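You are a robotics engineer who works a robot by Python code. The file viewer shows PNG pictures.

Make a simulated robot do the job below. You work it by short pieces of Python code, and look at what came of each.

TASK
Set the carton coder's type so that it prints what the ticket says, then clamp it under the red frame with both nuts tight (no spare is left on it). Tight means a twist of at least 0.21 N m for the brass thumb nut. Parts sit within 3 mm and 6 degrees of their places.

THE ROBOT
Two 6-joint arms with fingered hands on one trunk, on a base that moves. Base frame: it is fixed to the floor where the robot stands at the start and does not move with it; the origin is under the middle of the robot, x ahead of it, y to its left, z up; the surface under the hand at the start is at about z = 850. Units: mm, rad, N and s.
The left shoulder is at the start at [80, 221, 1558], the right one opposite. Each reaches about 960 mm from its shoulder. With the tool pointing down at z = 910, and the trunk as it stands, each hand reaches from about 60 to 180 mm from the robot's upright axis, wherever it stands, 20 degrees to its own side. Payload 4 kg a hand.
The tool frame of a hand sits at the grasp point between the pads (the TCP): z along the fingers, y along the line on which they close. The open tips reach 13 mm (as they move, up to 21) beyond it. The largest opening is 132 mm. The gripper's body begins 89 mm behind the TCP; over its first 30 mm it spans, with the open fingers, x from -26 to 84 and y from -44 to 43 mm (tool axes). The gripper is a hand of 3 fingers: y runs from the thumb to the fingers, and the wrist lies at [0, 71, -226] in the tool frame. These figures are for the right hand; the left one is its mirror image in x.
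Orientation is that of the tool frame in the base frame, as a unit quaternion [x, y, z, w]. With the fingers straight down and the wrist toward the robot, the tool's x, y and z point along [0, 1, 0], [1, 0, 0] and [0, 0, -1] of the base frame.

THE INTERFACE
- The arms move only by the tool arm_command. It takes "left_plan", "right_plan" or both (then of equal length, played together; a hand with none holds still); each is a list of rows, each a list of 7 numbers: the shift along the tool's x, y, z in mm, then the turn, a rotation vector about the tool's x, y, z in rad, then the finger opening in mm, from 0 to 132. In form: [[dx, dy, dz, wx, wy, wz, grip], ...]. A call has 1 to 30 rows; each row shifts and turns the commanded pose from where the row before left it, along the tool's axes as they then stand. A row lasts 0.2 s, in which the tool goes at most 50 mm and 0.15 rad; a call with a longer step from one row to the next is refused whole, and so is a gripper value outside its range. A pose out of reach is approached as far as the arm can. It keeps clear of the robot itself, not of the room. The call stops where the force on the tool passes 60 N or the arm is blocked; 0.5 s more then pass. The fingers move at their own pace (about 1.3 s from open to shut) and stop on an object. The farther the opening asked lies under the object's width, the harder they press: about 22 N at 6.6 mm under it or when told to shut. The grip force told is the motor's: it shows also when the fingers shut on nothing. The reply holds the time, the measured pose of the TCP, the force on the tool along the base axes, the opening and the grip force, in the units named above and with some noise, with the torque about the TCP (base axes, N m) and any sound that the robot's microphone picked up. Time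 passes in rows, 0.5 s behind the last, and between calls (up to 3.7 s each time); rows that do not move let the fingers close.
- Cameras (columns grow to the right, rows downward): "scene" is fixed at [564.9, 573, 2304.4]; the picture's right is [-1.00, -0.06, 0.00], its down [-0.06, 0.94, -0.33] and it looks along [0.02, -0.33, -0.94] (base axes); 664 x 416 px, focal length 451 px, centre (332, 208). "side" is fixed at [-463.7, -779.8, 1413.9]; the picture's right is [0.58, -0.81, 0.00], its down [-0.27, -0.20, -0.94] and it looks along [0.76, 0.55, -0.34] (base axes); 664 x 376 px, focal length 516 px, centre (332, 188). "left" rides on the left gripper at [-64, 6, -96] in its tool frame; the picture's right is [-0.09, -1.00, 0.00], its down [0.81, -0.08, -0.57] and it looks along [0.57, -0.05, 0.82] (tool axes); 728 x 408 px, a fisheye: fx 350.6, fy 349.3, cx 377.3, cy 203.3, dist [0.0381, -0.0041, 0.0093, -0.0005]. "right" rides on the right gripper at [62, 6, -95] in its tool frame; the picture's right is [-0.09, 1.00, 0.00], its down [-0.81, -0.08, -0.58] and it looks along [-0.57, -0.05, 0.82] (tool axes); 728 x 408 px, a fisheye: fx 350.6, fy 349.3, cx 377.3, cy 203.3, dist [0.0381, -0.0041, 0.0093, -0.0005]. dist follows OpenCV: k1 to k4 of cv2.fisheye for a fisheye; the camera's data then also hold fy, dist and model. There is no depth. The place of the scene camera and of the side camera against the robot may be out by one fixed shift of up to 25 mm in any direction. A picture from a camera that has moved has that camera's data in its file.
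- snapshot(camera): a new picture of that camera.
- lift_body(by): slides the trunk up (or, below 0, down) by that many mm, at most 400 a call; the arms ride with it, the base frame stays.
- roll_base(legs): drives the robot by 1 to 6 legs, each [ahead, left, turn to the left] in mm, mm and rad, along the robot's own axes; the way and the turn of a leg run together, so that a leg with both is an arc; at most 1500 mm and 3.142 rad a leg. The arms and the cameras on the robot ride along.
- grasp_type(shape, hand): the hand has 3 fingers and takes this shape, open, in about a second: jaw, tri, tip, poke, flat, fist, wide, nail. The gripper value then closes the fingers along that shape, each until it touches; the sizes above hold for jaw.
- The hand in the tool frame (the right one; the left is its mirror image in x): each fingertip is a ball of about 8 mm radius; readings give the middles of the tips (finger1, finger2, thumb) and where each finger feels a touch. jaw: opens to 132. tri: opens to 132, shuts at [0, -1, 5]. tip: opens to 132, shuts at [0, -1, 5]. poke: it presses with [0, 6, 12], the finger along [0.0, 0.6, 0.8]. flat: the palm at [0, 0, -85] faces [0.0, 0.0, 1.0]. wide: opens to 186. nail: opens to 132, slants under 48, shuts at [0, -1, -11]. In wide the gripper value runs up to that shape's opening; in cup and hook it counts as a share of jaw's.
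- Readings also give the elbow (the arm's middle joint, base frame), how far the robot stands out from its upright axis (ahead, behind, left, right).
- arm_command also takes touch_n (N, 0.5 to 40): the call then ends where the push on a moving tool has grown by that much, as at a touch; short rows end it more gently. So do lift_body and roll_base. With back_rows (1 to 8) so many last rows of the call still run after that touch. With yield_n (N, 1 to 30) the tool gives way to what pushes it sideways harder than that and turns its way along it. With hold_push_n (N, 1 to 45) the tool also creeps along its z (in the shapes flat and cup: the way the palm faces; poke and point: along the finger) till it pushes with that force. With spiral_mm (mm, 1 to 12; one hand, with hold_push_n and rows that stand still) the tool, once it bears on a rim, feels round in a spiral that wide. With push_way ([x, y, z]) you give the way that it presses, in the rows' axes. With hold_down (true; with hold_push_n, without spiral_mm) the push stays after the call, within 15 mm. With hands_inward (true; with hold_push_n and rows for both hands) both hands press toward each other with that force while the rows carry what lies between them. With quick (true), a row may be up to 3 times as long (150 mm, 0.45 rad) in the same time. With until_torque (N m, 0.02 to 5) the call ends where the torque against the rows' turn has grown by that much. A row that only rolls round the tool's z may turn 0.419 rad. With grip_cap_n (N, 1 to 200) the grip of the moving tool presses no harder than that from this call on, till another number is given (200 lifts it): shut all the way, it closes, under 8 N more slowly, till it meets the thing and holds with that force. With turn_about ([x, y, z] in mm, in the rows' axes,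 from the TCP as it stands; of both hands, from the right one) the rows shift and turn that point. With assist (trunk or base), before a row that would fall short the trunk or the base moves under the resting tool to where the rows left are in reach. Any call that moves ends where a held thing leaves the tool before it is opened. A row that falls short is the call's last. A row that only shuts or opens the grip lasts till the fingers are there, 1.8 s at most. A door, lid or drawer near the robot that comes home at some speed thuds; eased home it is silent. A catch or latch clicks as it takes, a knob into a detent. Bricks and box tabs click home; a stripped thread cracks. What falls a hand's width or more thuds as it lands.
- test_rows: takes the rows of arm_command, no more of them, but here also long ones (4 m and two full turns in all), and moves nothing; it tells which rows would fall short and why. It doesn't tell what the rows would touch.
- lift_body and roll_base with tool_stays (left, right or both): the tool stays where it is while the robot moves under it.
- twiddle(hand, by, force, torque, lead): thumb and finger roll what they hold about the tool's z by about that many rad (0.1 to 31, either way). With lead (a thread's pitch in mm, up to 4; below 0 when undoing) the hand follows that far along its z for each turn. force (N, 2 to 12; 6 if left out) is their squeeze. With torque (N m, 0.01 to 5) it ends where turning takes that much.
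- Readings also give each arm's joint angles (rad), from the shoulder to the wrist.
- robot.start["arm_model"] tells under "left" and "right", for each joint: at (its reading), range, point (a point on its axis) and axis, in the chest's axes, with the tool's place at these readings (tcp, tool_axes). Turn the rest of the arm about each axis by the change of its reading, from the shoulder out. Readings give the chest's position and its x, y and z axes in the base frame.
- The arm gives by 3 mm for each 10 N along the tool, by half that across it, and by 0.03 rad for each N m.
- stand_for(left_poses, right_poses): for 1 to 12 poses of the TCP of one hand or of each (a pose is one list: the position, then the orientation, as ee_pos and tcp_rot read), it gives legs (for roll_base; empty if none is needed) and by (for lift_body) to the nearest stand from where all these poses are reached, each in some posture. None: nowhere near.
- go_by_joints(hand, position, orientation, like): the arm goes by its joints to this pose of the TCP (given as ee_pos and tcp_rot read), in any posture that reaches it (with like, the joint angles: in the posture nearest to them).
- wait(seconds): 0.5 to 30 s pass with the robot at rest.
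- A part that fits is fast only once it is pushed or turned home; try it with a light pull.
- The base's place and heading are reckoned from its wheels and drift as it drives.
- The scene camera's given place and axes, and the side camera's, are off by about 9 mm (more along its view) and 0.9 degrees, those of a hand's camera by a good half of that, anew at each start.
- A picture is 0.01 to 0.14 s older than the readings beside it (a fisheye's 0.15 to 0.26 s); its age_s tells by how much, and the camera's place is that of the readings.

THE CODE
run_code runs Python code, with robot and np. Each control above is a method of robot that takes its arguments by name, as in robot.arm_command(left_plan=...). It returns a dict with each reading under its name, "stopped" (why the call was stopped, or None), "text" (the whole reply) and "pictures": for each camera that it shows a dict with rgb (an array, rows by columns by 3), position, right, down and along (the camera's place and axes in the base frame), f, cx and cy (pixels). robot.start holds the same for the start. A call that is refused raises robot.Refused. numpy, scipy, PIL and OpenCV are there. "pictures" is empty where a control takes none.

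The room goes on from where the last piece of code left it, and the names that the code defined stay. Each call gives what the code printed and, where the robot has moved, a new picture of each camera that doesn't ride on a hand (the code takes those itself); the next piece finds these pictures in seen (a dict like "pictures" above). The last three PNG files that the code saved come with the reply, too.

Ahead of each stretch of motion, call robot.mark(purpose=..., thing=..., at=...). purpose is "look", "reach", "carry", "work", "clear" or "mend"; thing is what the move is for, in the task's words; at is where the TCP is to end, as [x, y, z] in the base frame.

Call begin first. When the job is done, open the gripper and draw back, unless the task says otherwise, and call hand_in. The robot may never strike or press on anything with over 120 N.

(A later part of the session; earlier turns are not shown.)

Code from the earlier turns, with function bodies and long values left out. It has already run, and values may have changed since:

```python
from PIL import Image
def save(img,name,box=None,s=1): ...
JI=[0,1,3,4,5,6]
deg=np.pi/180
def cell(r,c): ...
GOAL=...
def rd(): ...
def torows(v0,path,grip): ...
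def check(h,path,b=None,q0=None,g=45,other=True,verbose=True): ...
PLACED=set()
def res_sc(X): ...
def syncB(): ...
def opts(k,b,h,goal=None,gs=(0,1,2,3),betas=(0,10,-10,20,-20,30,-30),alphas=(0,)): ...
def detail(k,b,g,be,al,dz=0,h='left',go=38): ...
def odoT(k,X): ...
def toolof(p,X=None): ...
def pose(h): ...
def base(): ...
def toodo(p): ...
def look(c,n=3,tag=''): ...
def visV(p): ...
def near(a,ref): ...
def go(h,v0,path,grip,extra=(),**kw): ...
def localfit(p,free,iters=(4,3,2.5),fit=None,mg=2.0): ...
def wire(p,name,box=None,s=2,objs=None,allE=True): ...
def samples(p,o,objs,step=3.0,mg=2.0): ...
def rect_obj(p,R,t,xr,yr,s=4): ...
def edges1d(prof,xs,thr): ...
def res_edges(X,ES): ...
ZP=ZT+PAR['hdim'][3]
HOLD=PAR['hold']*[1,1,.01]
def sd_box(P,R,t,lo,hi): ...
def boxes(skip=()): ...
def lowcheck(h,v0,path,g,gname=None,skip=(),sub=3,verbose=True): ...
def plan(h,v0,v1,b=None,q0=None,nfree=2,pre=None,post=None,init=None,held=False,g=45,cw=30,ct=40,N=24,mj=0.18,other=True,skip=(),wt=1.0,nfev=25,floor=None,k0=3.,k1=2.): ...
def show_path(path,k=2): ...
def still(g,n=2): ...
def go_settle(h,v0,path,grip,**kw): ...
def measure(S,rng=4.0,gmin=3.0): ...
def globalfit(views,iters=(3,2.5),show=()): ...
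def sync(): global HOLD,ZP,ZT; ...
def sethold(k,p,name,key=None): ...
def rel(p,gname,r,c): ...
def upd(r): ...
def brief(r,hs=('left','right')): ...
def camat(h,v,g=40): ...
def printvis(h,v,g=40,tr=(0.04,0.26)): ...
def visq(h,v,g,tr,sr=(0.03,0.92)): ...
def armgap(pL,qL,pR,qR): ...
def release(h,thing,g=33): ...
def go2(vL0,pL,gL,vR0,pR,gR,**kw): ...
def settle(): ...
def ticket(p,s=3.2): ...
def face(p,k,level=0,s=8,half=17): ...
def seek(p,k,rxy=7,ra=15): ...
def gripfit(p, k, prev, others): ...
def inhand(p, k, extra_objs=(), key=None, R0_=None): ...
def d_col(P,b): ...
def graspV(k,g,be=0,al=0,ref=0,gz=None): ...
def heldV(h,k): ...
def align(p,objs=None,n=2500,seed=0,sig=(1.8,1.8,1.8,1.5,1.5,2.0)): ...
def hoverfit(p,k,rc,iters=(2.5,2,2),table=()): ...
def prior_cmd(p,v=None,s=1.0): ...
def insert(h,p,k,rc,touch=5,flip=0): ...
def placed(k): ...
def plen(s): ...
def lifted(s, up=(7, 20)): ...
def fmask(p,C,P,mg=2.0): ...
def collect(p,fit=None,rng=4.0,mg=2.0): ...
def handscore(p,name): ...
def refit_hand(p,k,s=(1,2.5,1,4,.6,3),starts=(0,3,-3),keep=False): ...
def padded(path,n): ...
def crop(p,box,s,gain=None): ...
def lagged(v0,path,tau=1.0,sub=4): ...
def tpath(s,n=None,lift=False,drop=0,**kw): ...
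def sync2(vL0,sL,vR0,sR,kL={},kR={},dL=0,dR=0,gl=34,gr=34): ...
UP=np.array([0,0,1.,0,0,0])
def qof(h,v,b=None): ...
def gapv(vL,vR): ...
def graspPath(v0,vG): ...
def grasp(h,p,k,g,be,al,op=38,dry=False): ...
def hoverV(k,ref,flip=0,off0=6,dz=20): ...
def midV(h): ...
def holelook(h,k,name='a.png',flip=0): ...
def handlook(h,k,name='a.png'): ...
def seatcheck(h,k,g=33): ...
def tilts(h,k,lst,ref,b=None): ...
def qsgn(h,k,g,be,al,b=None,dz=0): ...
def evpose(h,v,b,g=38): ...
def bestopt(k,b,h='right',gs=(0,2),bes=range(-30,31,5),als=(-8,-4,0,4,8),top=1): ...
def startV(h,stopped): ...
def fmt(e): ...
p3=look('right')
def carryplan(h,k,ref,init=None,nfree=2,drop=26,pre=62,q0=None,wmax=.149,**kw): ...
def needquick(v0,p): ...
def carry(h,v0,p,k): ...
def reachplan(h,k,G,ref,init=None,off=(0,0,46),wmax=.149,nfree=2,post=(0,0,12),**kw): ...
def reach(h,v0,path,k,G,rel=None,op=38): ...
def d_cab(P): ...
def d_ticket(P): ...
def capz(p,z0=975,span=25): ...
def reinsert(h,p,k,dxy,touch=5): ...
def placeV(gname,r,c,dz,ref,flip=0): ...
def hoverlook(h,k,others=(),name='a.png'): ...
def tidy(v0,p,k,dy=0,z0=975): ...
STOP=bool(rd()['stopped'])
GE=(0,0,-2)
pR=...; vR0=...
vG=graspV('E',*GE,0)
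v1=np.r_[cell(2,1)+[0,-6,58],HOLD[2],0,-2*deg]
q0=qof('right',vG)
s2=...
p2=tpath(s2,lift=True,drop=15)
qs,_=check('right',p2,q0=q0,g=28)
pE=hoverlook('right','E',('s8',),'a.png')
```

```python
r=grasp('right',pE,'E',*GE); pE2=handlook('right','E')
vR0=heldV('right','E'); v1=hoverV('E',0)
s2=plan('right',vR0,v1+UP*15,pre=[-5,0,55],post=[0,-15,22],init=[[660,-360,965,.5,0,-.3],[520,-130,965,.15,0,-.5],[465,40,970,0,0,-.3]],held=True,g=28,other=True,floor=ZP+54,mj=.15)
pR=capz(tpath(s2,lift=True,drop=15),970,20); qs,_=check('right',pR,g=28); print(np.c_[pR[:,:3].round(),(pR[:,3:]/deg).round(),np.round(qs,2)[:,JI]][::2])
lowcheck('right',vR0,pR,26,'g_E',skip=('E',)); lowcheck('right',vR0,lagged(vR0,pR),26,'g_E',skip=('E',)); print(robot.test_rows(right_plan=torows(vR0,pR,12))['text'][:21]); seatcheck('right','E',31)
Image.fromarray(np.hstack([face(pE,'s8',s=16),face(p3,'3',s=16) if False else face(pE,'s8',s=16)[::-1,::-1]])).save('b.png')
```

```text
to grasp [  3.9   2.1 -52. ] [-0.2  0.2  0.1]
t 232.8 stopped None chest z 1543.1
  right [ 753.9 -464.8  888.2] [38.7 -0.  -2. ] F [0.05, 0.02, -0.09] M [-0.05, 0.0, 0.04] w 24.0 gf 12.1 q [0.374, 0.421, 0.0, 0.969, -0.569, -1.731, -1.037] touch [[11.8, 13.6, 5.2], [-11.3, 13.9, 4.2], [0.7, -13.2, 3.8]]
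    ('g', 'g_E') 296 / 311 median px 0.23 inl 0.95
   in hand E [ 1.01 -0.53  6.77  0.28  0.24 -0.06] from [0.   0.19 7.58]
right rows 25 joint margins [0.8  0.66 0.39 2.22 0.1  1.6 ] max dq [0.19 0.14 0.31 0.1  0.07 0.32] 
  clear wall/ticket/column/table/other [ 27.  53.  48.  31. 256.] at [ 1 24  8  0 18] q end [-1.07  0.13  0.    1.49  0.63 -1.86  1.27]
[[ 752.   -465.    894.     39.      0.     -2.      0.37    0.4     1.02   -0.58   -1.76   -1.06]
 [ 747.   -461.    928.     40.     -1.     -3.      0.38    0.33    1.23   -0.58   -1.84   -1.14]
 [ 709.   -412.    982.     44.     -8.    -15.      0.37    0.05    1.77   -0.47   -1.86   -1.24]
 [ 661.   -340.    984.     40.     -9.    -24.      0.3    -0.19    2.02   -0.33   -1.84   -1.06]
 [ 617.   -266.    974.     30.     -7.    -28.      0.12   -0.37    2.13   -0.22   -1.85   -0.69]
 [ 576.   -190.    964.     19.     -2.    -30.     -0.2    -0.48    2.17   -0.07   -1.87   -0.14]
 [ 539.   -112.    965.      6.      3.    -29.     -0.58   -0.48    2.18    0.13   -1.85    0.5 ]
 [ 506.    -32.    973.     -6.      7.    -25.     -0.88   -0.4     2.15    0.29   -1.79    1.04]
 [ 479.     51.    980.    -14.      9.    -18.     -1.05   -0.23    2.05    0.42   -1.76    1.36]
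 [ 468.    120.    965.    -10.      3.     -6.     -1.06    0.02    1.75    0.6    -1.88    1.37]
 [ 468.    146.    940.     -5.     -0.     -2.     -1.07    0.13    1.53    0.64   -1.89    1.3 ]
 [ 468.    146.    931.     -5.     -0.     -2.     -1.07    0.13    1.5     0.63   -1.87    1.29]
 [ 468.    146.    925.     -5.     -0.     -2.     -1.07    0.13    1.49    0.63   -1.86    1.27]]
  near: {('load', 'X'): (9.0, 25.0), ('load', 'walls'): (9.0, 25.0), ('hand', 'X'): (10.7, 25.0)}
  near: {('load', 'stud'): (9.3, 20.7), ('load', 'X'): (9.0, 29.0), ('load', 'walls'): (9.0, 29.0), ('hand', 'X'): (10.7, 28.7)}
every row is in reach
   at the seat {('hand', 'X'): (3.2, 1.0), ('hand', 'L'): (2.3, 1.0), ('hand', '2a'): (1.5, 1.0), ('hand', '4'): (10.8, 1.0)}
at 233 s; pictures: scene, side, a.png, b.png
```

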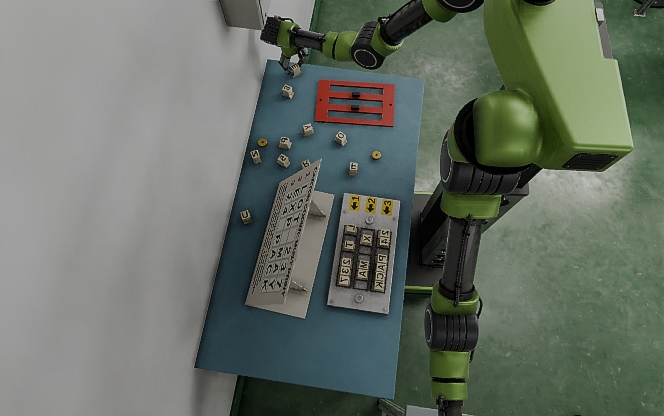

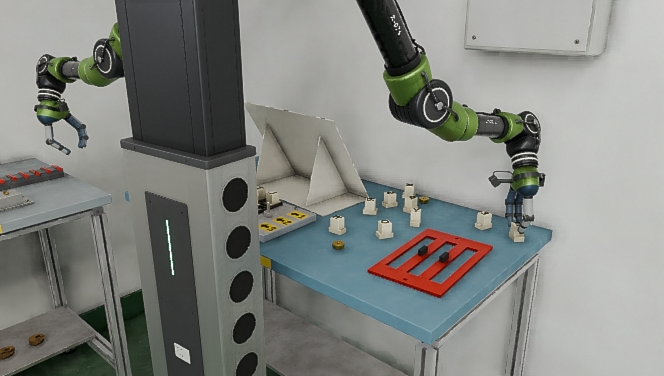

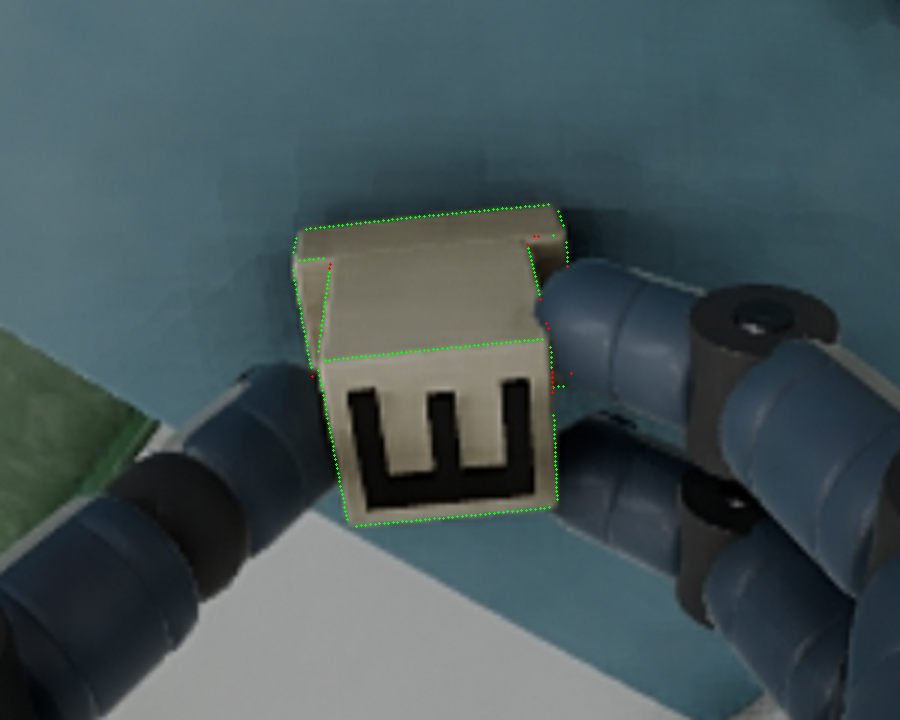

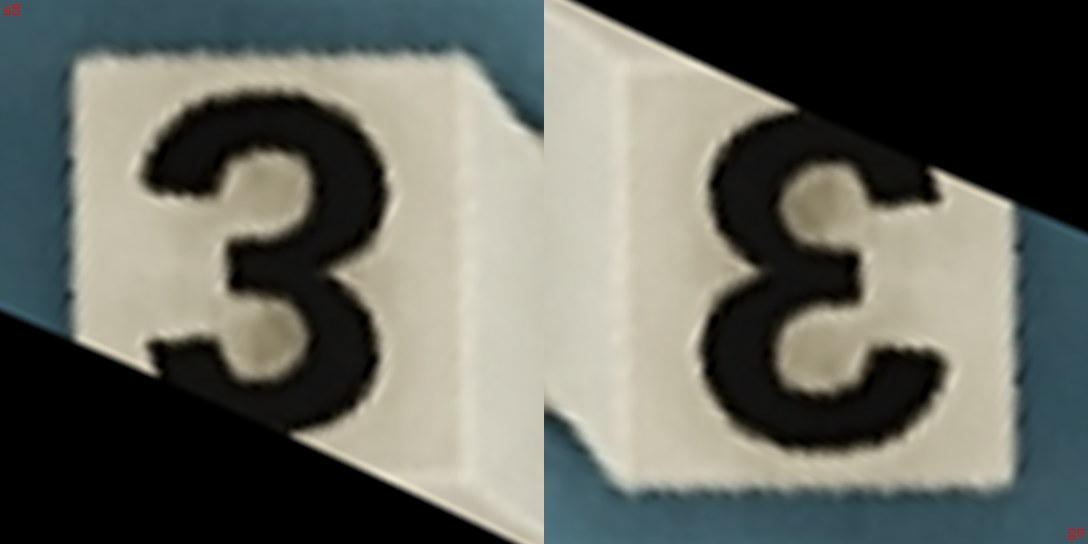

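```python
n=len(pR); pR[:,2]+=np.interp(np.arange(n),[n-10,n-7,n-5,n-1],[0,3,4,0]); check('right',pR,g=28); assert robot.test_rows(right_plan=torows(vR0,pR,12))['text'].startswith('every row')
carry('right',vR0,pR,'E'); pE3=holelook('right','E','a.png'); seatcheck('right','E',31)
```

```text
right rows 25 joint margins [0.8  0.66 0.39 2.22 0.09 1.6 ] max dq [0.19 0.14 0.31 0.1  0.07 0.32] 
  clear wall/ticket/column/table/other [ 27.  53.  48.  31. 254.] at [ 1 24  8  0 19] q end [-1.07  0.13  0.    1.49  0.63 -1.86  1.27]
t 238.2 stopped None chest z 1542.4
  right [468.4 145.3 924. ] [-5.4 -0.4 -2.3] F [0.3, 0.0, -0.2] M [0.0, 0.02, -0.02] w 23.6 gf 11.7 q [-1.058, 0.14, 0.0, 1.473, 0.621, -1.855, 1.265] touch [[11.7, 13.6, 5.1], [-11.2, 14.4, 5.6], [-0.4, -13.4, 3.6]]
    right reading - commanded [ 0.4 -0.6 -1.3] [ 0.  -0.2 -0.1]
   align (array([ 0.6, -0.1, -1.3,  0. ,  0.5, -0.1]), 15.4)
   ['hold 184/311 0.28', 'b_2a 90/102 0.49', 'b_T 68/70 0.20', 'b_P2 39/42 0.39', 'b_L 68/74 0.43', 'b_X 132/133 0.32', 'b_4 109/124 0.37', 'g_E 239/258 0.40']
   view [ 0.9  0.3 -0.7 -0.2  0.7 -0.2] hand [ 1.12 -0.2   7.19  0.03  0.25 -0.65] block vs pocket (array([ 1.8 , -5.58, 17.09]), array([-0.34, -0.12,  0.32]))
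   at the seat {('hand', 'X'): (3.0, 0.7), ('hand', 'L'): (3.1, 1.0), ('hand', '2a'): (1.7, 1.0), ('hand', '4'): (11.0, 1.0)}
at 239 s; pictures: scene, side, a.png
```

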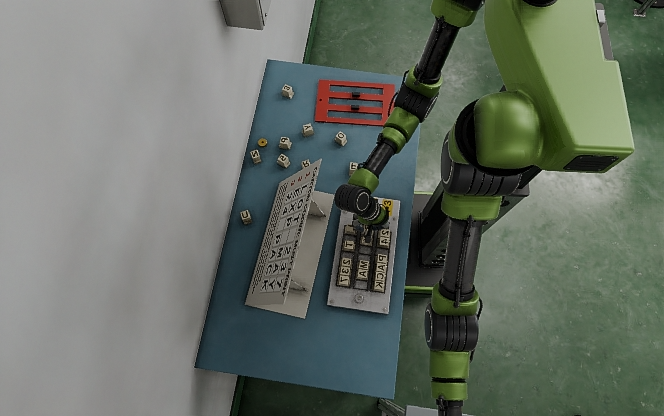

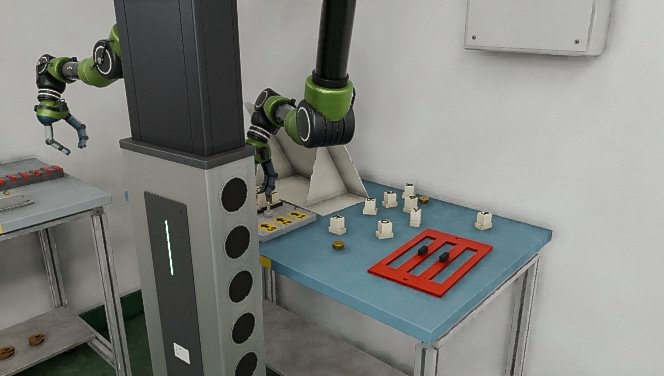

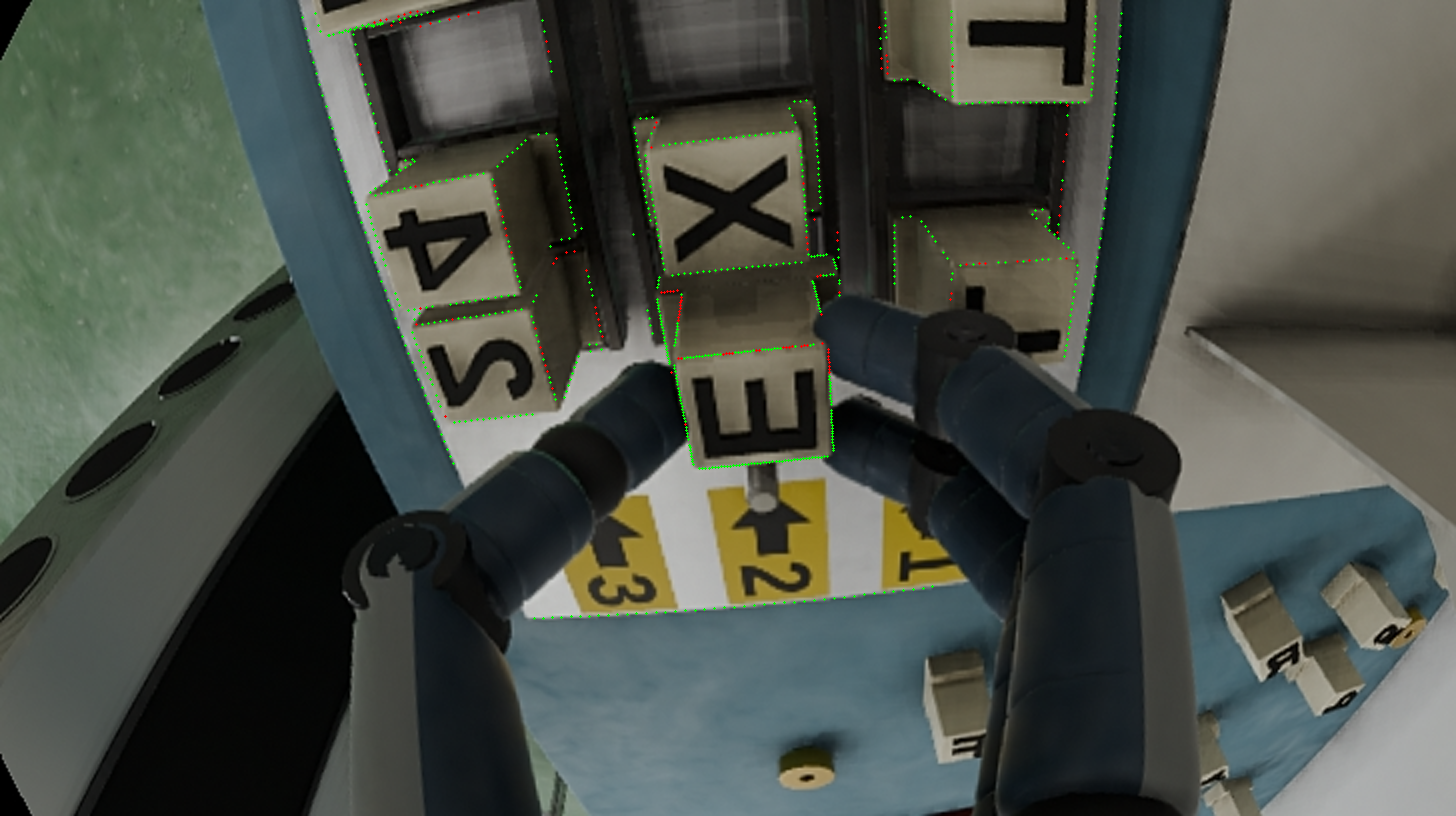

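```python
def seat(h,p,k):
    global STOP
    p2=insert(h,p,k,GOAL[k]); STOP=bool(rd()['stopped']); save(crop(p2,(150,0,600,330),3),'b.png'); z=rel(p2,'g_'+k,*GOAL[k])[0][2]
    if z<2.5: placed(k)
    else: print('NOT SEATED',z)
    return p2
pE4=seat('right',pE3,'E')
GY=(2,0,0)
if 'E' in PLACED: vR0,pR=reachplan('right','Y',GY,-np.pi,init=[[480,80,945,-.5,0,-.1],[540,-80,945,-1.4,0,-.05],[630,-190,945,-2.3,0,0]],mj=.15)
```

```text
correction [-1.25  5.15 -3.1 ] [-0.32  0.34  0.12]
t 241.1 stopped stopped in row 8 (right hand): the force on the tool changed by as much as was asked; the commanded pose now lies on the row's line, as far along as the tool got chest z 1542.3
  right [469.6 151.5 909.4] [-5.9  0.1 -2.3] F [0.8, -0.9, -0.5] M [0.01, 0.01, 0.02] w 23.6 gf 12.0 q [-1.063, 0.152, 0.0, 1.412, 0.621, -1.803, 1.243] touch [[11.7, 14.1, 4.1], [-11.4, 14.0, 5.7], [0.1, -13.2, 4.3]]
   after: z reading over seat 3.7 block vs pocket (array([0.48, 0.1 , 0.65]), array([ 0.04, -0.11, -0.11])) px 0.48
wmax 0.149
right rows 23 joint margins [0.8  0.8  0.56 2.21 0.14 0.31] max dq [0.08 0.08 0.11 0.06 0.06 0.12] 
  clear wall/ticket/column/table/other [145.  38.  71.  49. 266.] at [22 10 17  0  1] q end [ 0.01 -0.21  0.    1.88  0.28 -1.03  2.69]
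right rows 27 joint margins [0.8  0.8  0.56 2.21 0.15 0.31] max dq [0.08 0.07 0.09 0.05 0.05 0.11] 
  clear wall/ticket/column/table/other [145.  38.  71.  45. 268.] at [26 11 18  0  2] q end [ 0.01 -0.21  0.    1.88  0.28 -1.03  2.69]
  near: {('hand', 'X'): (3.0, 0.0), ('hand', 'E'): (2.1, 0.0), ('hand', '4'): (11.0, 0.0), ('hand', 'L'): (3.1, 0.0), ('hand', '2a'): (1.7, 0.0)}
  near: {('hand', 'X'): (3.0, 0.0), ('hand', 'E'): (2.1, 0.0), ('hand', '4'): (11.0, 0.0), ('hand', 'L'): (3.1, 0.0), ('hand', '2a'): (1.7, 0.0)}
[[ 468.    152.    913.     -6.     -0.     -2.     -1.06    0.15    1.44    0.63   -1.83    1.26]
 [ 470.    141.    937.     -9.     -0.     -2.     -1.05    0.11    1.56    0.64   -1.86    1.34]
 [ 480.     92.    943.    -25.      0.     -3.     -0.95   -0.04    1.74    0.65   -1.77    1.51]
 [ 494.     45.    940.    -42.      1.     -3.     -0.84   -0.16    1.86    0.65   -1.67    1.64]
 [ 512.      0.    939.    -58.      1.     -3.     -0.69   -0.26    1.94    0.64   -1.57    1.74]
 [ 533.    -42.    939.    -74.      1.     -2.     -0.53   -0.32    1.99    0.64   -1.48    1.82]
 [ 559.    -80.    939.    -90.      1.     -2.     -0.37   -0.35    2.01    0.62   -1.4     1.92]
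 [ 587.   -114.    939.   -106.      1.     -1.     -0.23   -0.35    2.01    0.59   -1.32    2.04]
 [ 618.   -146.    940.   -123.      0.     -1.     -0.13   -0.33    1.99    0.54   -1.23    2.2 ]
 [ 649.   -177.    942.   -139.      0.     -0.     -0.05   -0.28    1.96    0.45   -1.14    2.4 ]
 [ 678.   -203.    942.   -153.      0.     -0.     -0.     -0.23    1.92    0.33   -1.07    2.61]
 [ 690.   -214.    935.   -159.      0.      0.      0.01   -0.21    1.88    0.28   -1.03    2.69]]
every row is in reach
right
at 241 s; pictures: scene, side, b.png
```

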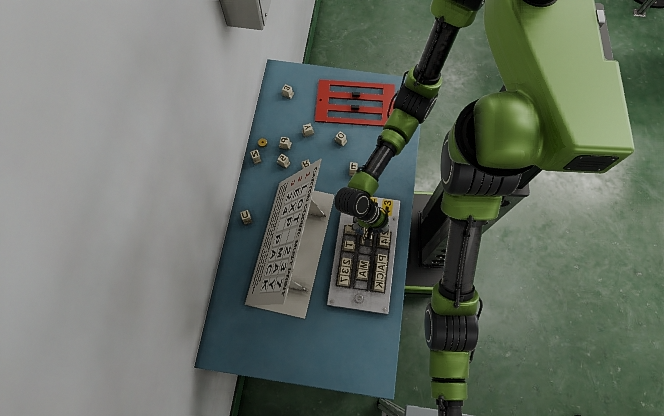

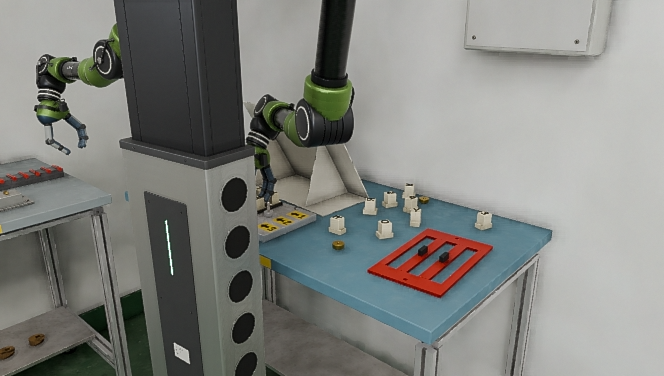

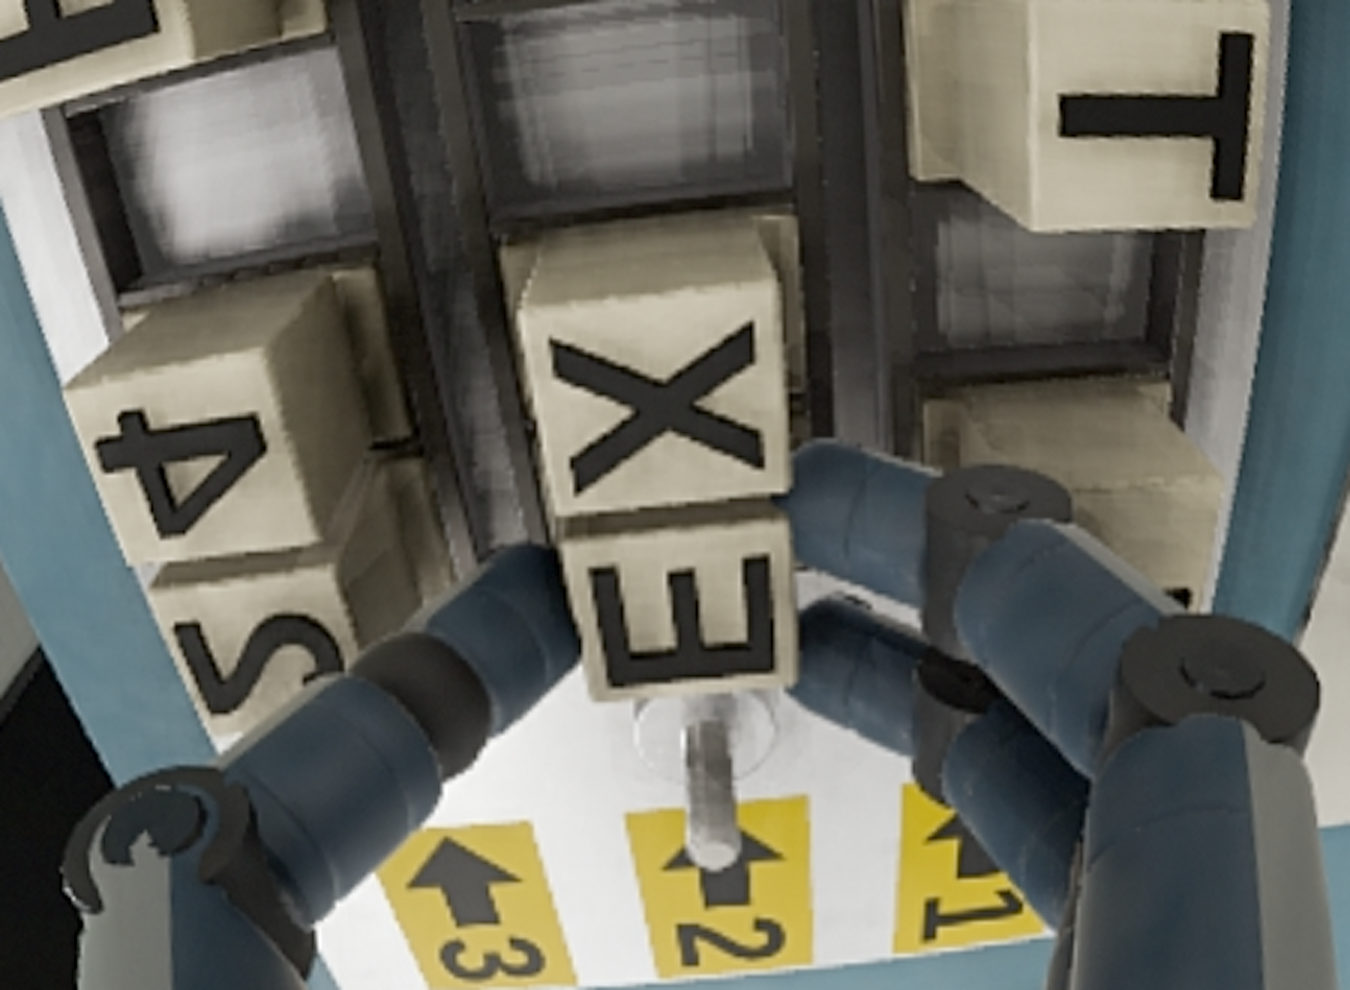

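```python
reach('right',vR0,pR,'Y',GY,rel='E')
pY=hoverlook('right','Y',('P1','O','R','s5'),'a.png'); grasp('right',pY,'Y',*GY,dry=True)
```

```text
t 247.3 stopped None chest z 1542.7
  right [ 689.4 -216.1  937.1] [-159.1   -0.3   -0. ] F [0.4, 0.1, 0.2] M [-0.01, -0.01, -0.02] w 38.0 gf 0.0 q [0.017, -0.206, 0.0, 1.871, 0.29, -1.023, 2.693] touch None
    right reading - commanded [-0.6 -2.1  2.6] [-0.1 -0.3 -0. ]
   Y score 0.75 shift [-2. -2.  0.]
   P1 score 0.72 shift [0.5 3.  0. ]
   O score -1000000000.0 shift [0. 0. 0.]
   R score 0.62 shift [ 0.5 -0.8  0. ]
   s5 score -1000000000.0 shift [0. 0. 0.]
    ('b', 'b_Y', 0) 119 / 120 median px 0.23 inl 0.97
    ('b', 'b_P1', 0) 99 / 105 median px 0.3 inl 0.76
    ('b', 'b_R', 0) 76 / 87 median px 0.25 inl 0.84
   Y [ 687.8 -215.3   37.4] view [-0.5 -1.3  0.1  0.1 -0.1  0.5]
   to grasp [ -1.3   0.6 -48.2] [0.3 0.2 0. ]
right rows 5 joint margins [1.85 0.94 0.7  2.55 0.99 0.32] max dq [0.01 0.   0.05 0.01 0.04 0.02] 
  clear wall/ticket/column/table/other [146. 167.  82.  25. 397.] at [0 4 0 4 0] q end [ 0.02 -0.2   0.    1.74  0.32 -0.9   2.63]
  near: {('hand', 'Y'): (5.3, 5.0)}
at 248 s; pictures: scene, side, a.png
```

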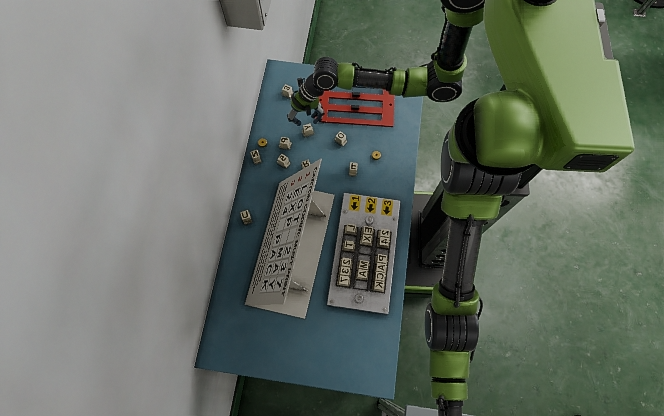

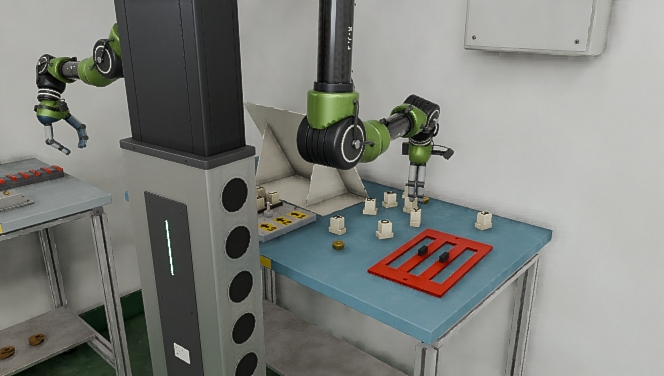

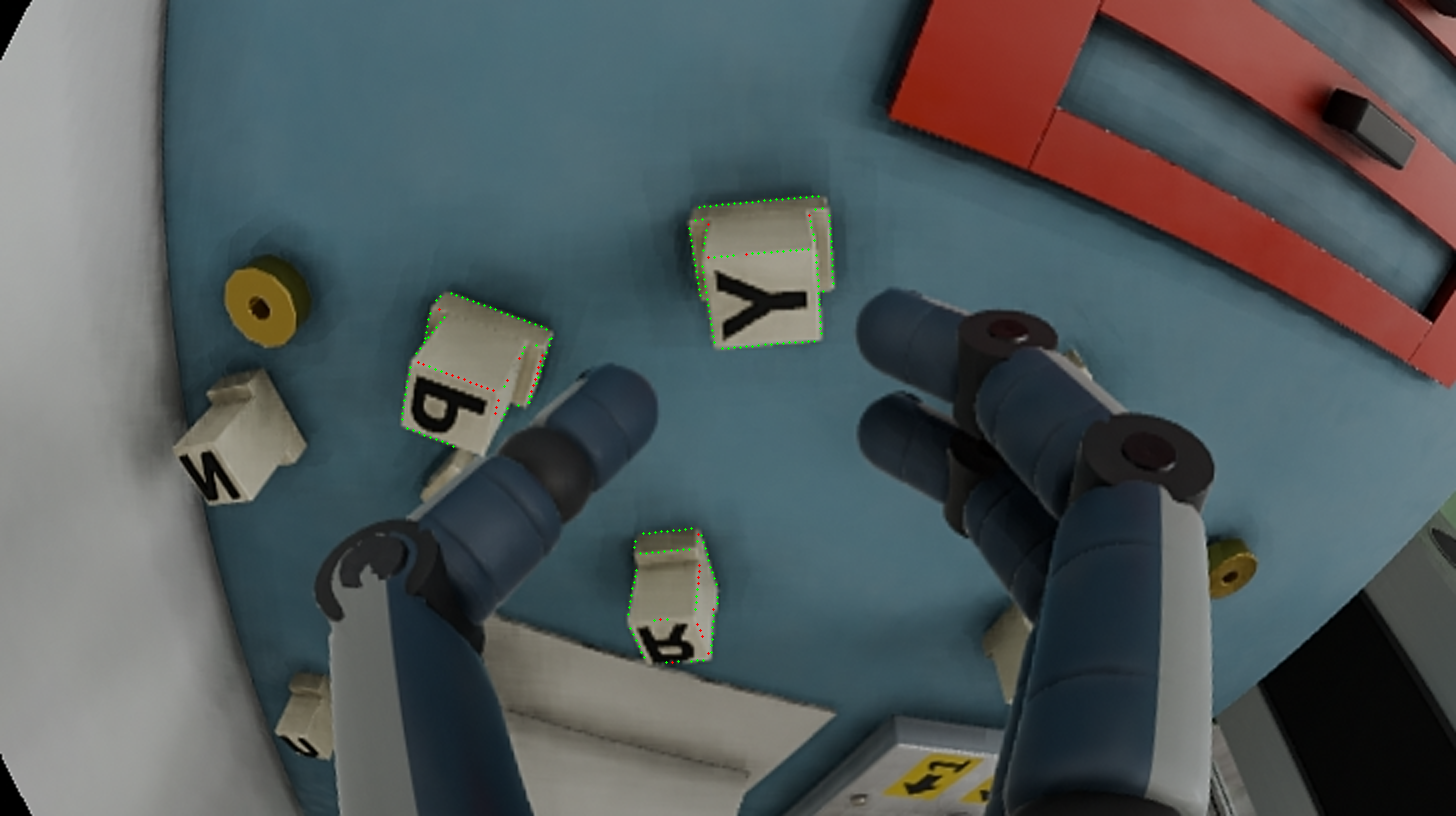

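```python
r=grasp('right',pY,'Y',*GY); pY2=handlook('right','Y')
vR0=heldV('right','Y'); v1=hoverV('Y',np.pi)
s2=plan('right',vR0,v1+UP*24,pre=[0,0,60],post=[0,0,25],init=[[620,-190,965,-1.6,0,-.05],[540,-120,965,-.3,0,-.35],[480,-10,965,1.0,0,-.5],[470,150,970,2.2,0,-.15]],held=True,g=28,other=True,floor=ZP+56,N=30)
s2=capz(s2,972,22)
for wm in np.arange(.2,.32,.005):
    pR=tpath(s2,lift=True,drop=24,wmax=wm)
    if len(pR)<=30: break
print(wm); qs,_=check('right',pR,g=28); check('right',lagged(vR0,pR),g=28); print(np.c_[pR[:,:3].round(),(pR[:,3:]/deg).round(),np.round(qs,2)[:,JI]])
lowcheck('right',vR0,pR,26,'g_Y',skip=('Y',)); lowcheck('right',vR0,lagged(vR0,pR),26,'g_Y',skip=('Y',)); print(robot.test_rows(right_plan=torows(vR0,pR,12))['text'][:21]); seatcheck('right','Y',31)
```

```text
to grasp [ -1.3   0.6 -48.2] [0.3 0.2 0. ]
t 250.2 stopped None chest z 1542.7
  right [ 688.  -214.8  887.2] [-158.3   -0.     0.3] F [-0.07, -0.03, 0.29] M [-0.05, -0.01, 0.0] w 24.9 gf 12.2 q [0.017, -0.202, 0.0, 1.724, 0.326, -0.881, 2.627] touch [[11.7, 13.5, 5.0], [-10.9, 13.2, 5.0], [0.4, -13.9, 2.9]]
    ('g', 'g_Y') 295 / 304 median px 0.41 inl 0.79
   in hand Y [-0.22 -0.45  6.33  0.44  0.17  0.53] from [-0.   0.3  8. ]
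0.2700000000000001
right rows 30 joint margins [0.47 0.8  0.43 2.16 0.17 0.35] max dq [0.12 0.12 0.18 0.11 0.22 0.27] 
  clear wall/ticket/column/table/other [148.  35.  81.  30.  86.] at [ 0  9  2  0 24] q end [-1.4   0.62  0.    0.75 -0.71 -1.36 -1.5 ]
right rows 34 joint margins [0.47 0.81 0.44 2.16 0.16 0.36] max dq [0.12 0.12 0.17 0.1  0.17 0.26] 
  clear wall/ticket/column/table/other [148.  34.  81.  26.  91.] at [ 0 10  3  0 26] q end [-1.4   0.62  0.    0.75 -0.71 -1.36 -1.5 ]
[[ 688.   -215.    894.   -159.      0.      0.      0.02   -0.21    1.75    0.31   -0.91    2.64]
 [ 688.   -215.    907.   -159.      0.      0.      0.02   -0.21    1.79    0.31   -0.95    2.65]
 [ 684.   -212.    929.   -155.      0.     -0.      0.02   -0.21    1.86    0.33   -1.04    2.61]
 [ 668.   -199.    964.   -140.      0.     -2.      0.     -0.21    1.97    0.42   -1.25    2.42]
 [ 651.   -184.    983.   -125.      1.     -5.     -0.03   -0.21    2.03    0.48   -1.43    2.25]
 [ 634.   -170.    990.   -110.      1.     -7.     -0.09   -0.21    2.06    0.5    -1.56    2.08]
 [ 617.   -155.    991.    -95.      2.    -10.     -0.18   -0.23    2.08    0.5    -1.67    1.92]
 [ 600.   -139.    991.    -79.      3.    -13.     -0.28   -0.25    2.1     0.47   -1.74    1.76]
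 [ 583.   -122.    990.    -64.      3.    -17.     -0.39   -0.28    2.13    0.42   -1.79    1.61]
 [ 568.   -103.    986.    -49.      4.    -20.     -0.51   -0.31    2.14    0.37   -1.82    1.45]
 [ 555.    -84.    980.    -34.      4.    -23.     -0.63   -0.33    2.13    0.31   -1.83    1.28]
 [ 546.    -62.    974.    -18.      4.    -26.     -0.74   -0.35    2.12    0.25   -1.83    1.11]
 [ 539.    -39.    969.     -3.      3.    -29.     -0.82   -0.35    2.1     0.19   -1.83    0.92]
 [ 535.    -15.    966.     12.      2.    -32.     -0.89   -0.34    2.08    0.13   -1.83    0.7 ]
 [ 532.     10.    965.     28.      1.    -34.     -0.93   -0.32    2.06    0.07   -1.83    0.47]
 [ 530.     36.    965.     43.     -1.    -35.     -0.96   -0.29    2.03    0.01   -1.83    0.21]
 [ 529.     64.    965.     58.     -2.    -35.     -0.97   -0.24    1.99   -0.04   -1.83   -0.05]
 [ 527.     93.    965.     74.     -3.    -35.     -0.98   -0.17    1.93   -0.08   -1.83   -0.32]
 [ 525.    123.    965.     89.     -4.    -33.     -1.01   -0.08    1.85   -0.13   -1.83   -0.57]
 [ 522.    155.    965.    104.     -5.    -29.     -1.05    0.02    1.74   -0.2    -1.84   -0.81]
 [ 517.    188.    965.    119.     -5.    -25.     -1.11    0.14    1.62   -0.28   -1.82   -1.03]
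 [ 511.    222.    966.    134.     -5.    -19.     -1.18    0.25    1.47   -0.38   -1.78   -1.22]
 [ 503.    258.    968.    149.     -4.    -12.     -1.26    0.37    1.31   -0.48   -1.71   -1.38]
 [ 493.    295.    968.    163.     -2.     -6.     -1.34    0.48    1.12   -0.59   -1.6    -1.52]
 [ 486.    320.    962.    172.     -1.     -1.     -1.39    0.56    0.97   -0.67   -1.5    -1.57]
 [ 484.    327.    949.    175.     -0.     -0.     -1.4     0.59    0.87   -0.7    -1.44   -1.56]
 [ 484.    327.    943.    175.     -0.     -0.     -1.4     0.59    0.84   -0.7    -1.42   -1.54]
 [ 484.    327.    934.    175.     -0.     -0.     -1.4     0.6     0.8    -0.7    -1.39   -1.52]
 [ 484.    327.    928.    175.     -0.     -0.     -1.4     0.61    0.76   -0.7    -1.37   -1.51]
 [ 484.    327.    925.    175.     -0.     -0.     -1.4     0.62    0.75   -0.71   -1.36   -1.5 ]]
  near: {('load', 'A1'): (9.4, 27.0), ('hand', 'A1'): (9.4, 30.0), ('load', 'walls'): (9.0, 30.0)}
  near: {('load', 'A1'): (6.0, 27.3), ('hand', 'A1'): (9.5, 34.0), ('load', 'walls'): (9.1, 34.0)}
every row is in reach
   at the seat {('hand', 'A1'): (3.0, 0.3), ('hand', '7'): (2.0, 1.0), ('hand', 'C'): (1.2, 1.0), ('hand', 'K'): (0.5, 1.0), ('hand', '3'): (10.2, 1.0)}
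at 250 s; pictures: scene, side, a.png
```

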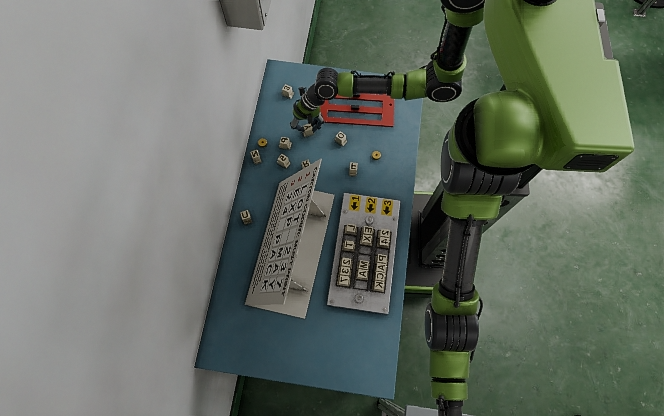

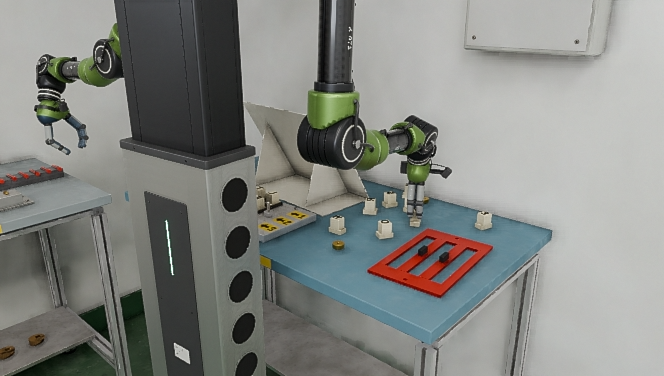

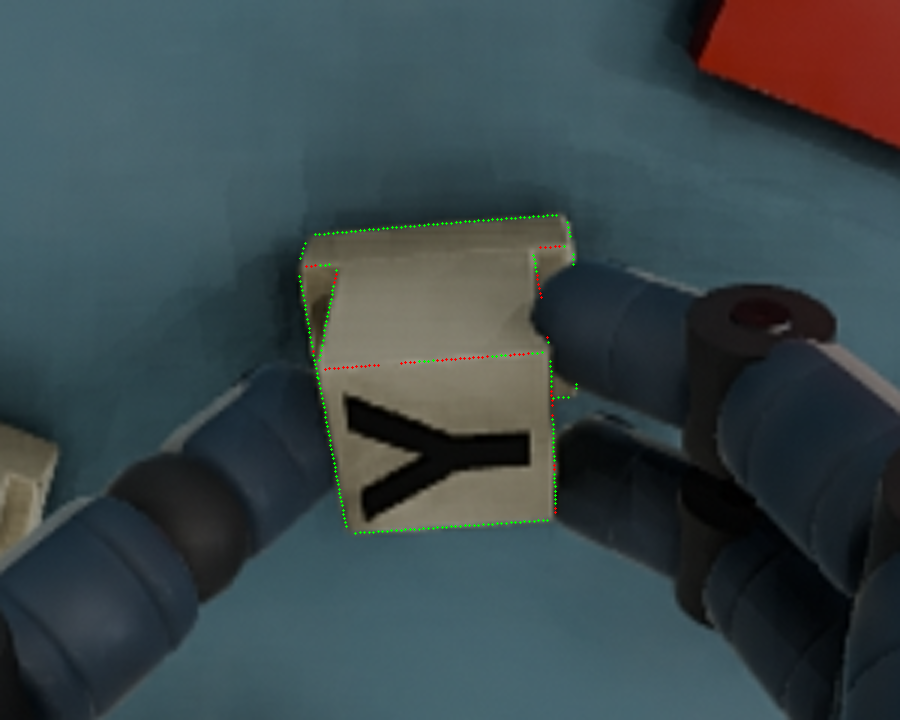

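```python
pR=tidy(vR0,pR,'Y',3,z0=1100)
carry('right',vR0,pR,'Y'); pY3=holelook('right','Y','a.png'); seatcheck('right','Y',31)
```

```text
right rows 30 joint margins [0.47 0.8  0.43 2.16 0.17 0.35] max dq [0.12 0.12 0.19 0.11 0.22 0.27] 
  clear wall/ticket/column/table/other [148.  35.  81.  30.  82.] at [ 0  9  2  0 24] q end [-1.4   0.62  0.    0.75 -0.71 -1.36 -1.5 ]
  near: {('load', 'A1'): (9.4, 33.0), ('hand', 'A1'): (9.5, 33.7), ('load', 'walls'): (9.1, 34.0)}
every row is in reach
t 256.6 stopped None chest z 1543.1
  right [485.3 328.5 925.1] [174.8  -0.1  -0.1] F [-0.4, 0.4, -1.5] M [0.01, -0.01, 0.03] w 24.7 gf 12.0 q [-1.401, 0.637, 0.0, 0.71, -0.714, -1.349, -1.482] touch [[11.6, 13.0, 5.3], [-12.1, 13.0, 4.7], [-0.3, -14.5, 2.7]]
    right reading - commanded [0.8 1.8 0.4] [-0.   0.   0.2]
   align (array([-0.4,  1.1, -2.3,  0.2, -1.1,  0.9]), 12.4)
   ['hold 111/239 0.15', 'b_M 74/81 0.35', 'b_A1 127/129 0.33', 'b_K 59/65 0.49', 'b_3 104/117 0.24', 'b_7 101/106 0.24', 'b_C 108/121 0.25', 'b_2b 101/102 0.15', 'b_A2 58/68 0.25', 'g_Y 286/303 0.33']
   view [-0.5  0.9 -1.5  0.8 -1.2  0.3] hand [-0.18 -0.32  6.56  0.87  0.18  0.29] block vs pocket (array([-0.24,  8.38, 17.62]), array([-0.07, -0.55,  0.13]))
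   at the seat {('hand', 'A1'): (3.0, 1.0), ('hand', '7'): (2.4, 1.0), ('hand', 'C'): (2.0, 1.0), ('hand', 'K'): (1.4, 1.0), ('hand', '3'): (10.4, 1.0)}
at 257 s; pictures: scene, side, a.png
```

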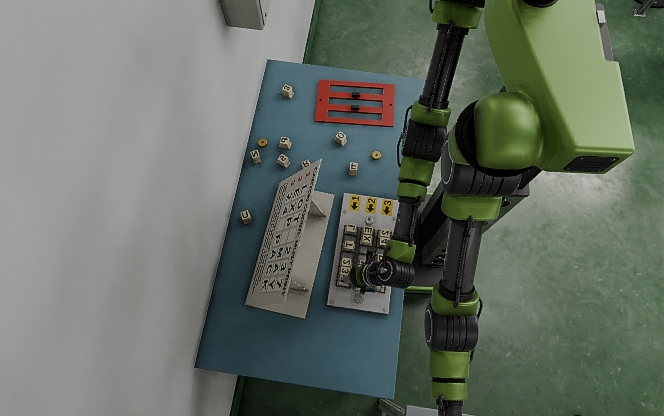

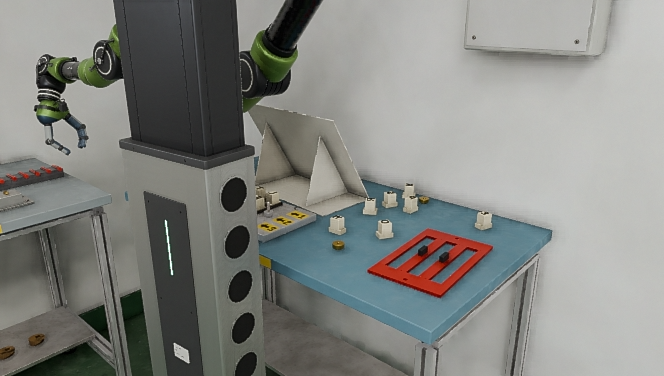

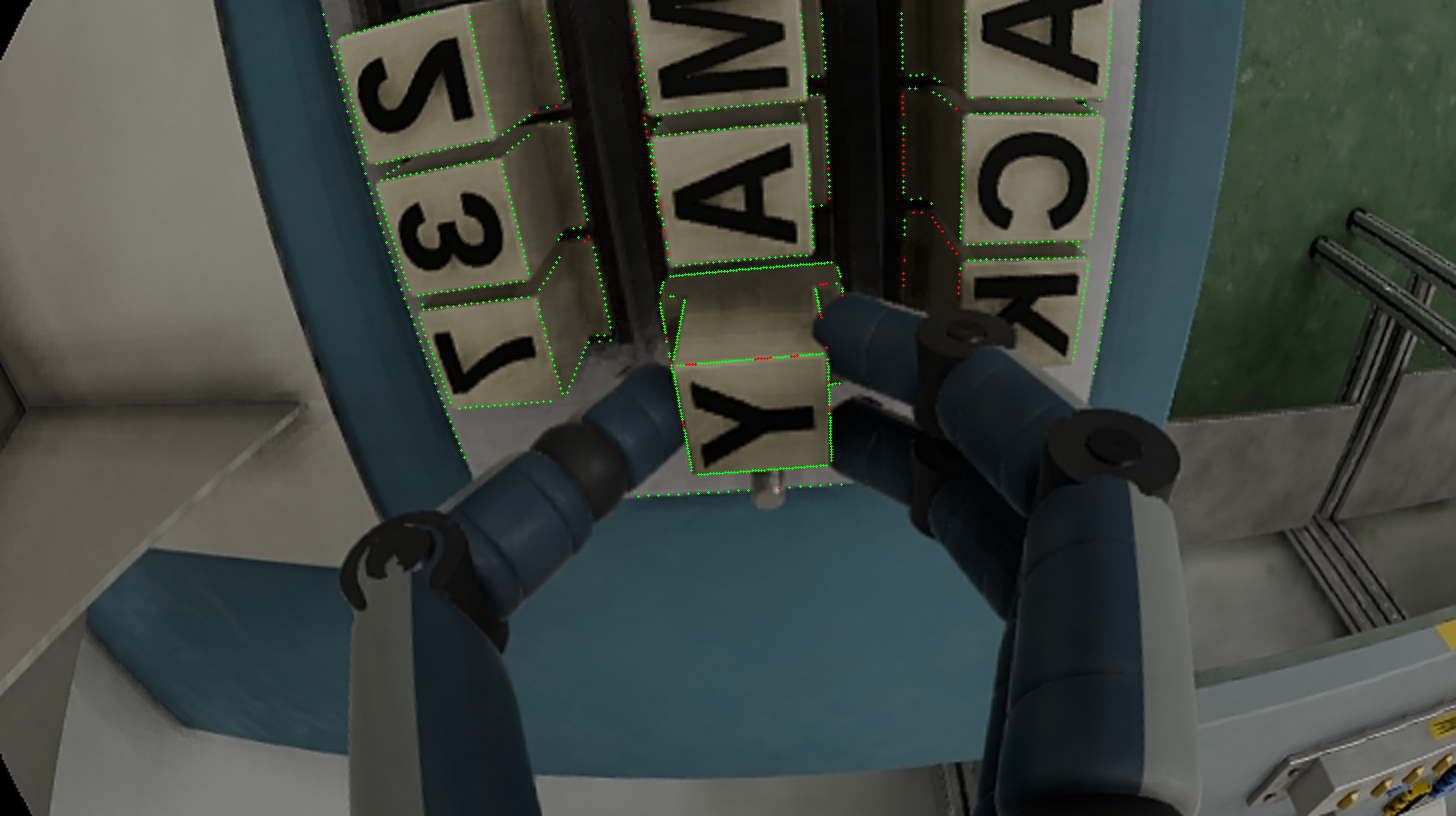

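```python
pY4=seat('right',pY3,'Y')
if 'Y' in PLACED:
    tilts('right','P1',[(2,0,0),(2,0,-2),(2,2,0),(2,2,-2)],np.pi)
    GP1=(2,1,-1); vR0,pR=reachplan('right','P1',GP1,np.pi,init=[[490,130,945,3,0,0],[560,-80,945,2.95,0,0],[680,-165,945,2.95,0,0]])
```

```text
correction [-0.18 -8.09 -3.62] [-0.13 -0.07 -0.55]
t 259.1 stopped None chest z 1543.2
  right [483.6 320.5 907.7] [175.   -0.3  -0.7] F [1.3, 0.3, 2.8] M [0.01, 0.01, 0.02] w 24.8 gf 12.3 q [-1.396, 0.621, 0.0, 0.686, -0.712, -1.309, -1.457] touch [[11.6, 13.9, 5.1], [-11.0, 12.8, 5.0], [-0.1, -13.0, 3.7]]
   after: z reading over seat 2.7 block vs pocket (array([-0.58,  0.31,  0.37]), array([0.32, 0.1 , 0.21])) px 0.31
2 0 0 yaw 171.0 [(0.36, 5, 69, 104), (0.31, 5, 69, 118), (0.48, 0, 394, 108), (0.41, 4, 394, 135)] {} {'X': 2.7, 'T': 2.6, '4': 2.4, 'P2': 2.4}
2 0 -2 yaw 171.0 [(0.34, 5, 68, 108), (0.29, 5, 68, 123), (0.5, 0, 392, 107), (0.41, 4, 392, 132)] {} {'X': 2.8, 'T': 1.6, '4': 3.1, 'P2': 3.1}
2 2 0 yaw 171.0 [(0.38, 5, 69, 97), (0.32, 5, 69, 112), (0.48, 0, 394, 108), (0.39, 4, 394, 136)] {} {'X': 2.6, 'T': 2.4, '4': 2.5, 'P2': 1.8}
2 2 -2 yaw 171.0 [(0.36, 5, 68, 101), (0.3, 5, 68, 117), (0.5, 0, 392, 106), (0.39, 4, 392, 132)] {} {'X': 2.8, 'T': 1.4, '4': 3.2, 'P2': 2.5}
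wmax 0.149
right rows 18 joint margins [0.47 0.81 0.6  2.15 0.46 0.31] max dq [0.17 0.14 0.27 0.09 0.1  0.17] 
  clear wall/ticket/column/table/other [ 69.  39.  79.  47. 102.] at [17 10  5  0  1] q end [-0.23  0.02  0.    1.65 -0.29 -1.05 -2.69]
right rows 22 joint margins [0.47 0.83 0.6  2.15 0.47 0.31] max dq [0.16 0.12 0.21 0.08 0.1  0.16] 
  clear wall/ticket/column/table/other [ 69.  34.  79.  43. 106.] at [21 11  5  0  2] q end [-0.23  0.02  0.    1.65 -0.29 -1.05 -2.69]
  near: {('hand', 'Y'): (2.3, 0.0), ('hand', 'A1'): (3.0, 1.0), ('hand', '7'): (1.5, 0.0), ('hand', '3'): (9.9, 0.0), ('hand', 'C'): (1.3, 0.0), ('hand', 'K'): (0.6, 0.0), ('hand', 'walls'): (11.2, 0.0)}
  near: {('hand', 'Y'): (2.3, 0.0), ('hand', 'A1'): (3.0, 1.7), ('hand', '7'): (1.5, 0.0), ('hand', '3'): (9.9, 0.0), ('hand', 'C'): (1.3, 0.0), ('hand', 'K'): (0.6, 0.0), ('hand', 'walls'): (11.2, 0.0)}
[[ 484.    321.    911.    175.     -0.     -0.     -1.4     0.61    0.71   -0.71   -1.33   -1.47]
 [ 487.    307.    939.    175.     -0.     -0.     -1.39    0.52    0.96   -0.69   -1.44   -1.57]
 [ 504.    224.    959.    174.     -1.      0.     -1.33    0.25    1.42   -0.69   -1.54   -1.73]
 [ 519.    137.    956.    174.     -3.      1.     -1.25    0.02    1.7    -0.69   -1.51   -1.79]
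 [ 536.     52.    945.    173.     -4.      2.     -1.12   -0.19    1.88   -0.68   -1.39   -1.84]
 [ 570.    -28.    936.    173.     -5.      3.     -0.87   -0.33    1.96   -0.62   -1.19   -2.  ]
 [ 631.    -92.    937.    172.     -4.      2.     -0.55   -0.3     1.95   -0.46   -1.06   -2.33]
 [ 707.   -135.    941.    172.     -1.      0.     -0.33   -0.14    1.83   -0.33   -1.06   -2.59]
 [ 757.   -156.    940.    171.      1.     -1.     -0.24   -0.      1.69   -0.29   -1.06   -2.69]]
every row is in reach
right
at 259 s; pictures: scene, side, b.png
```

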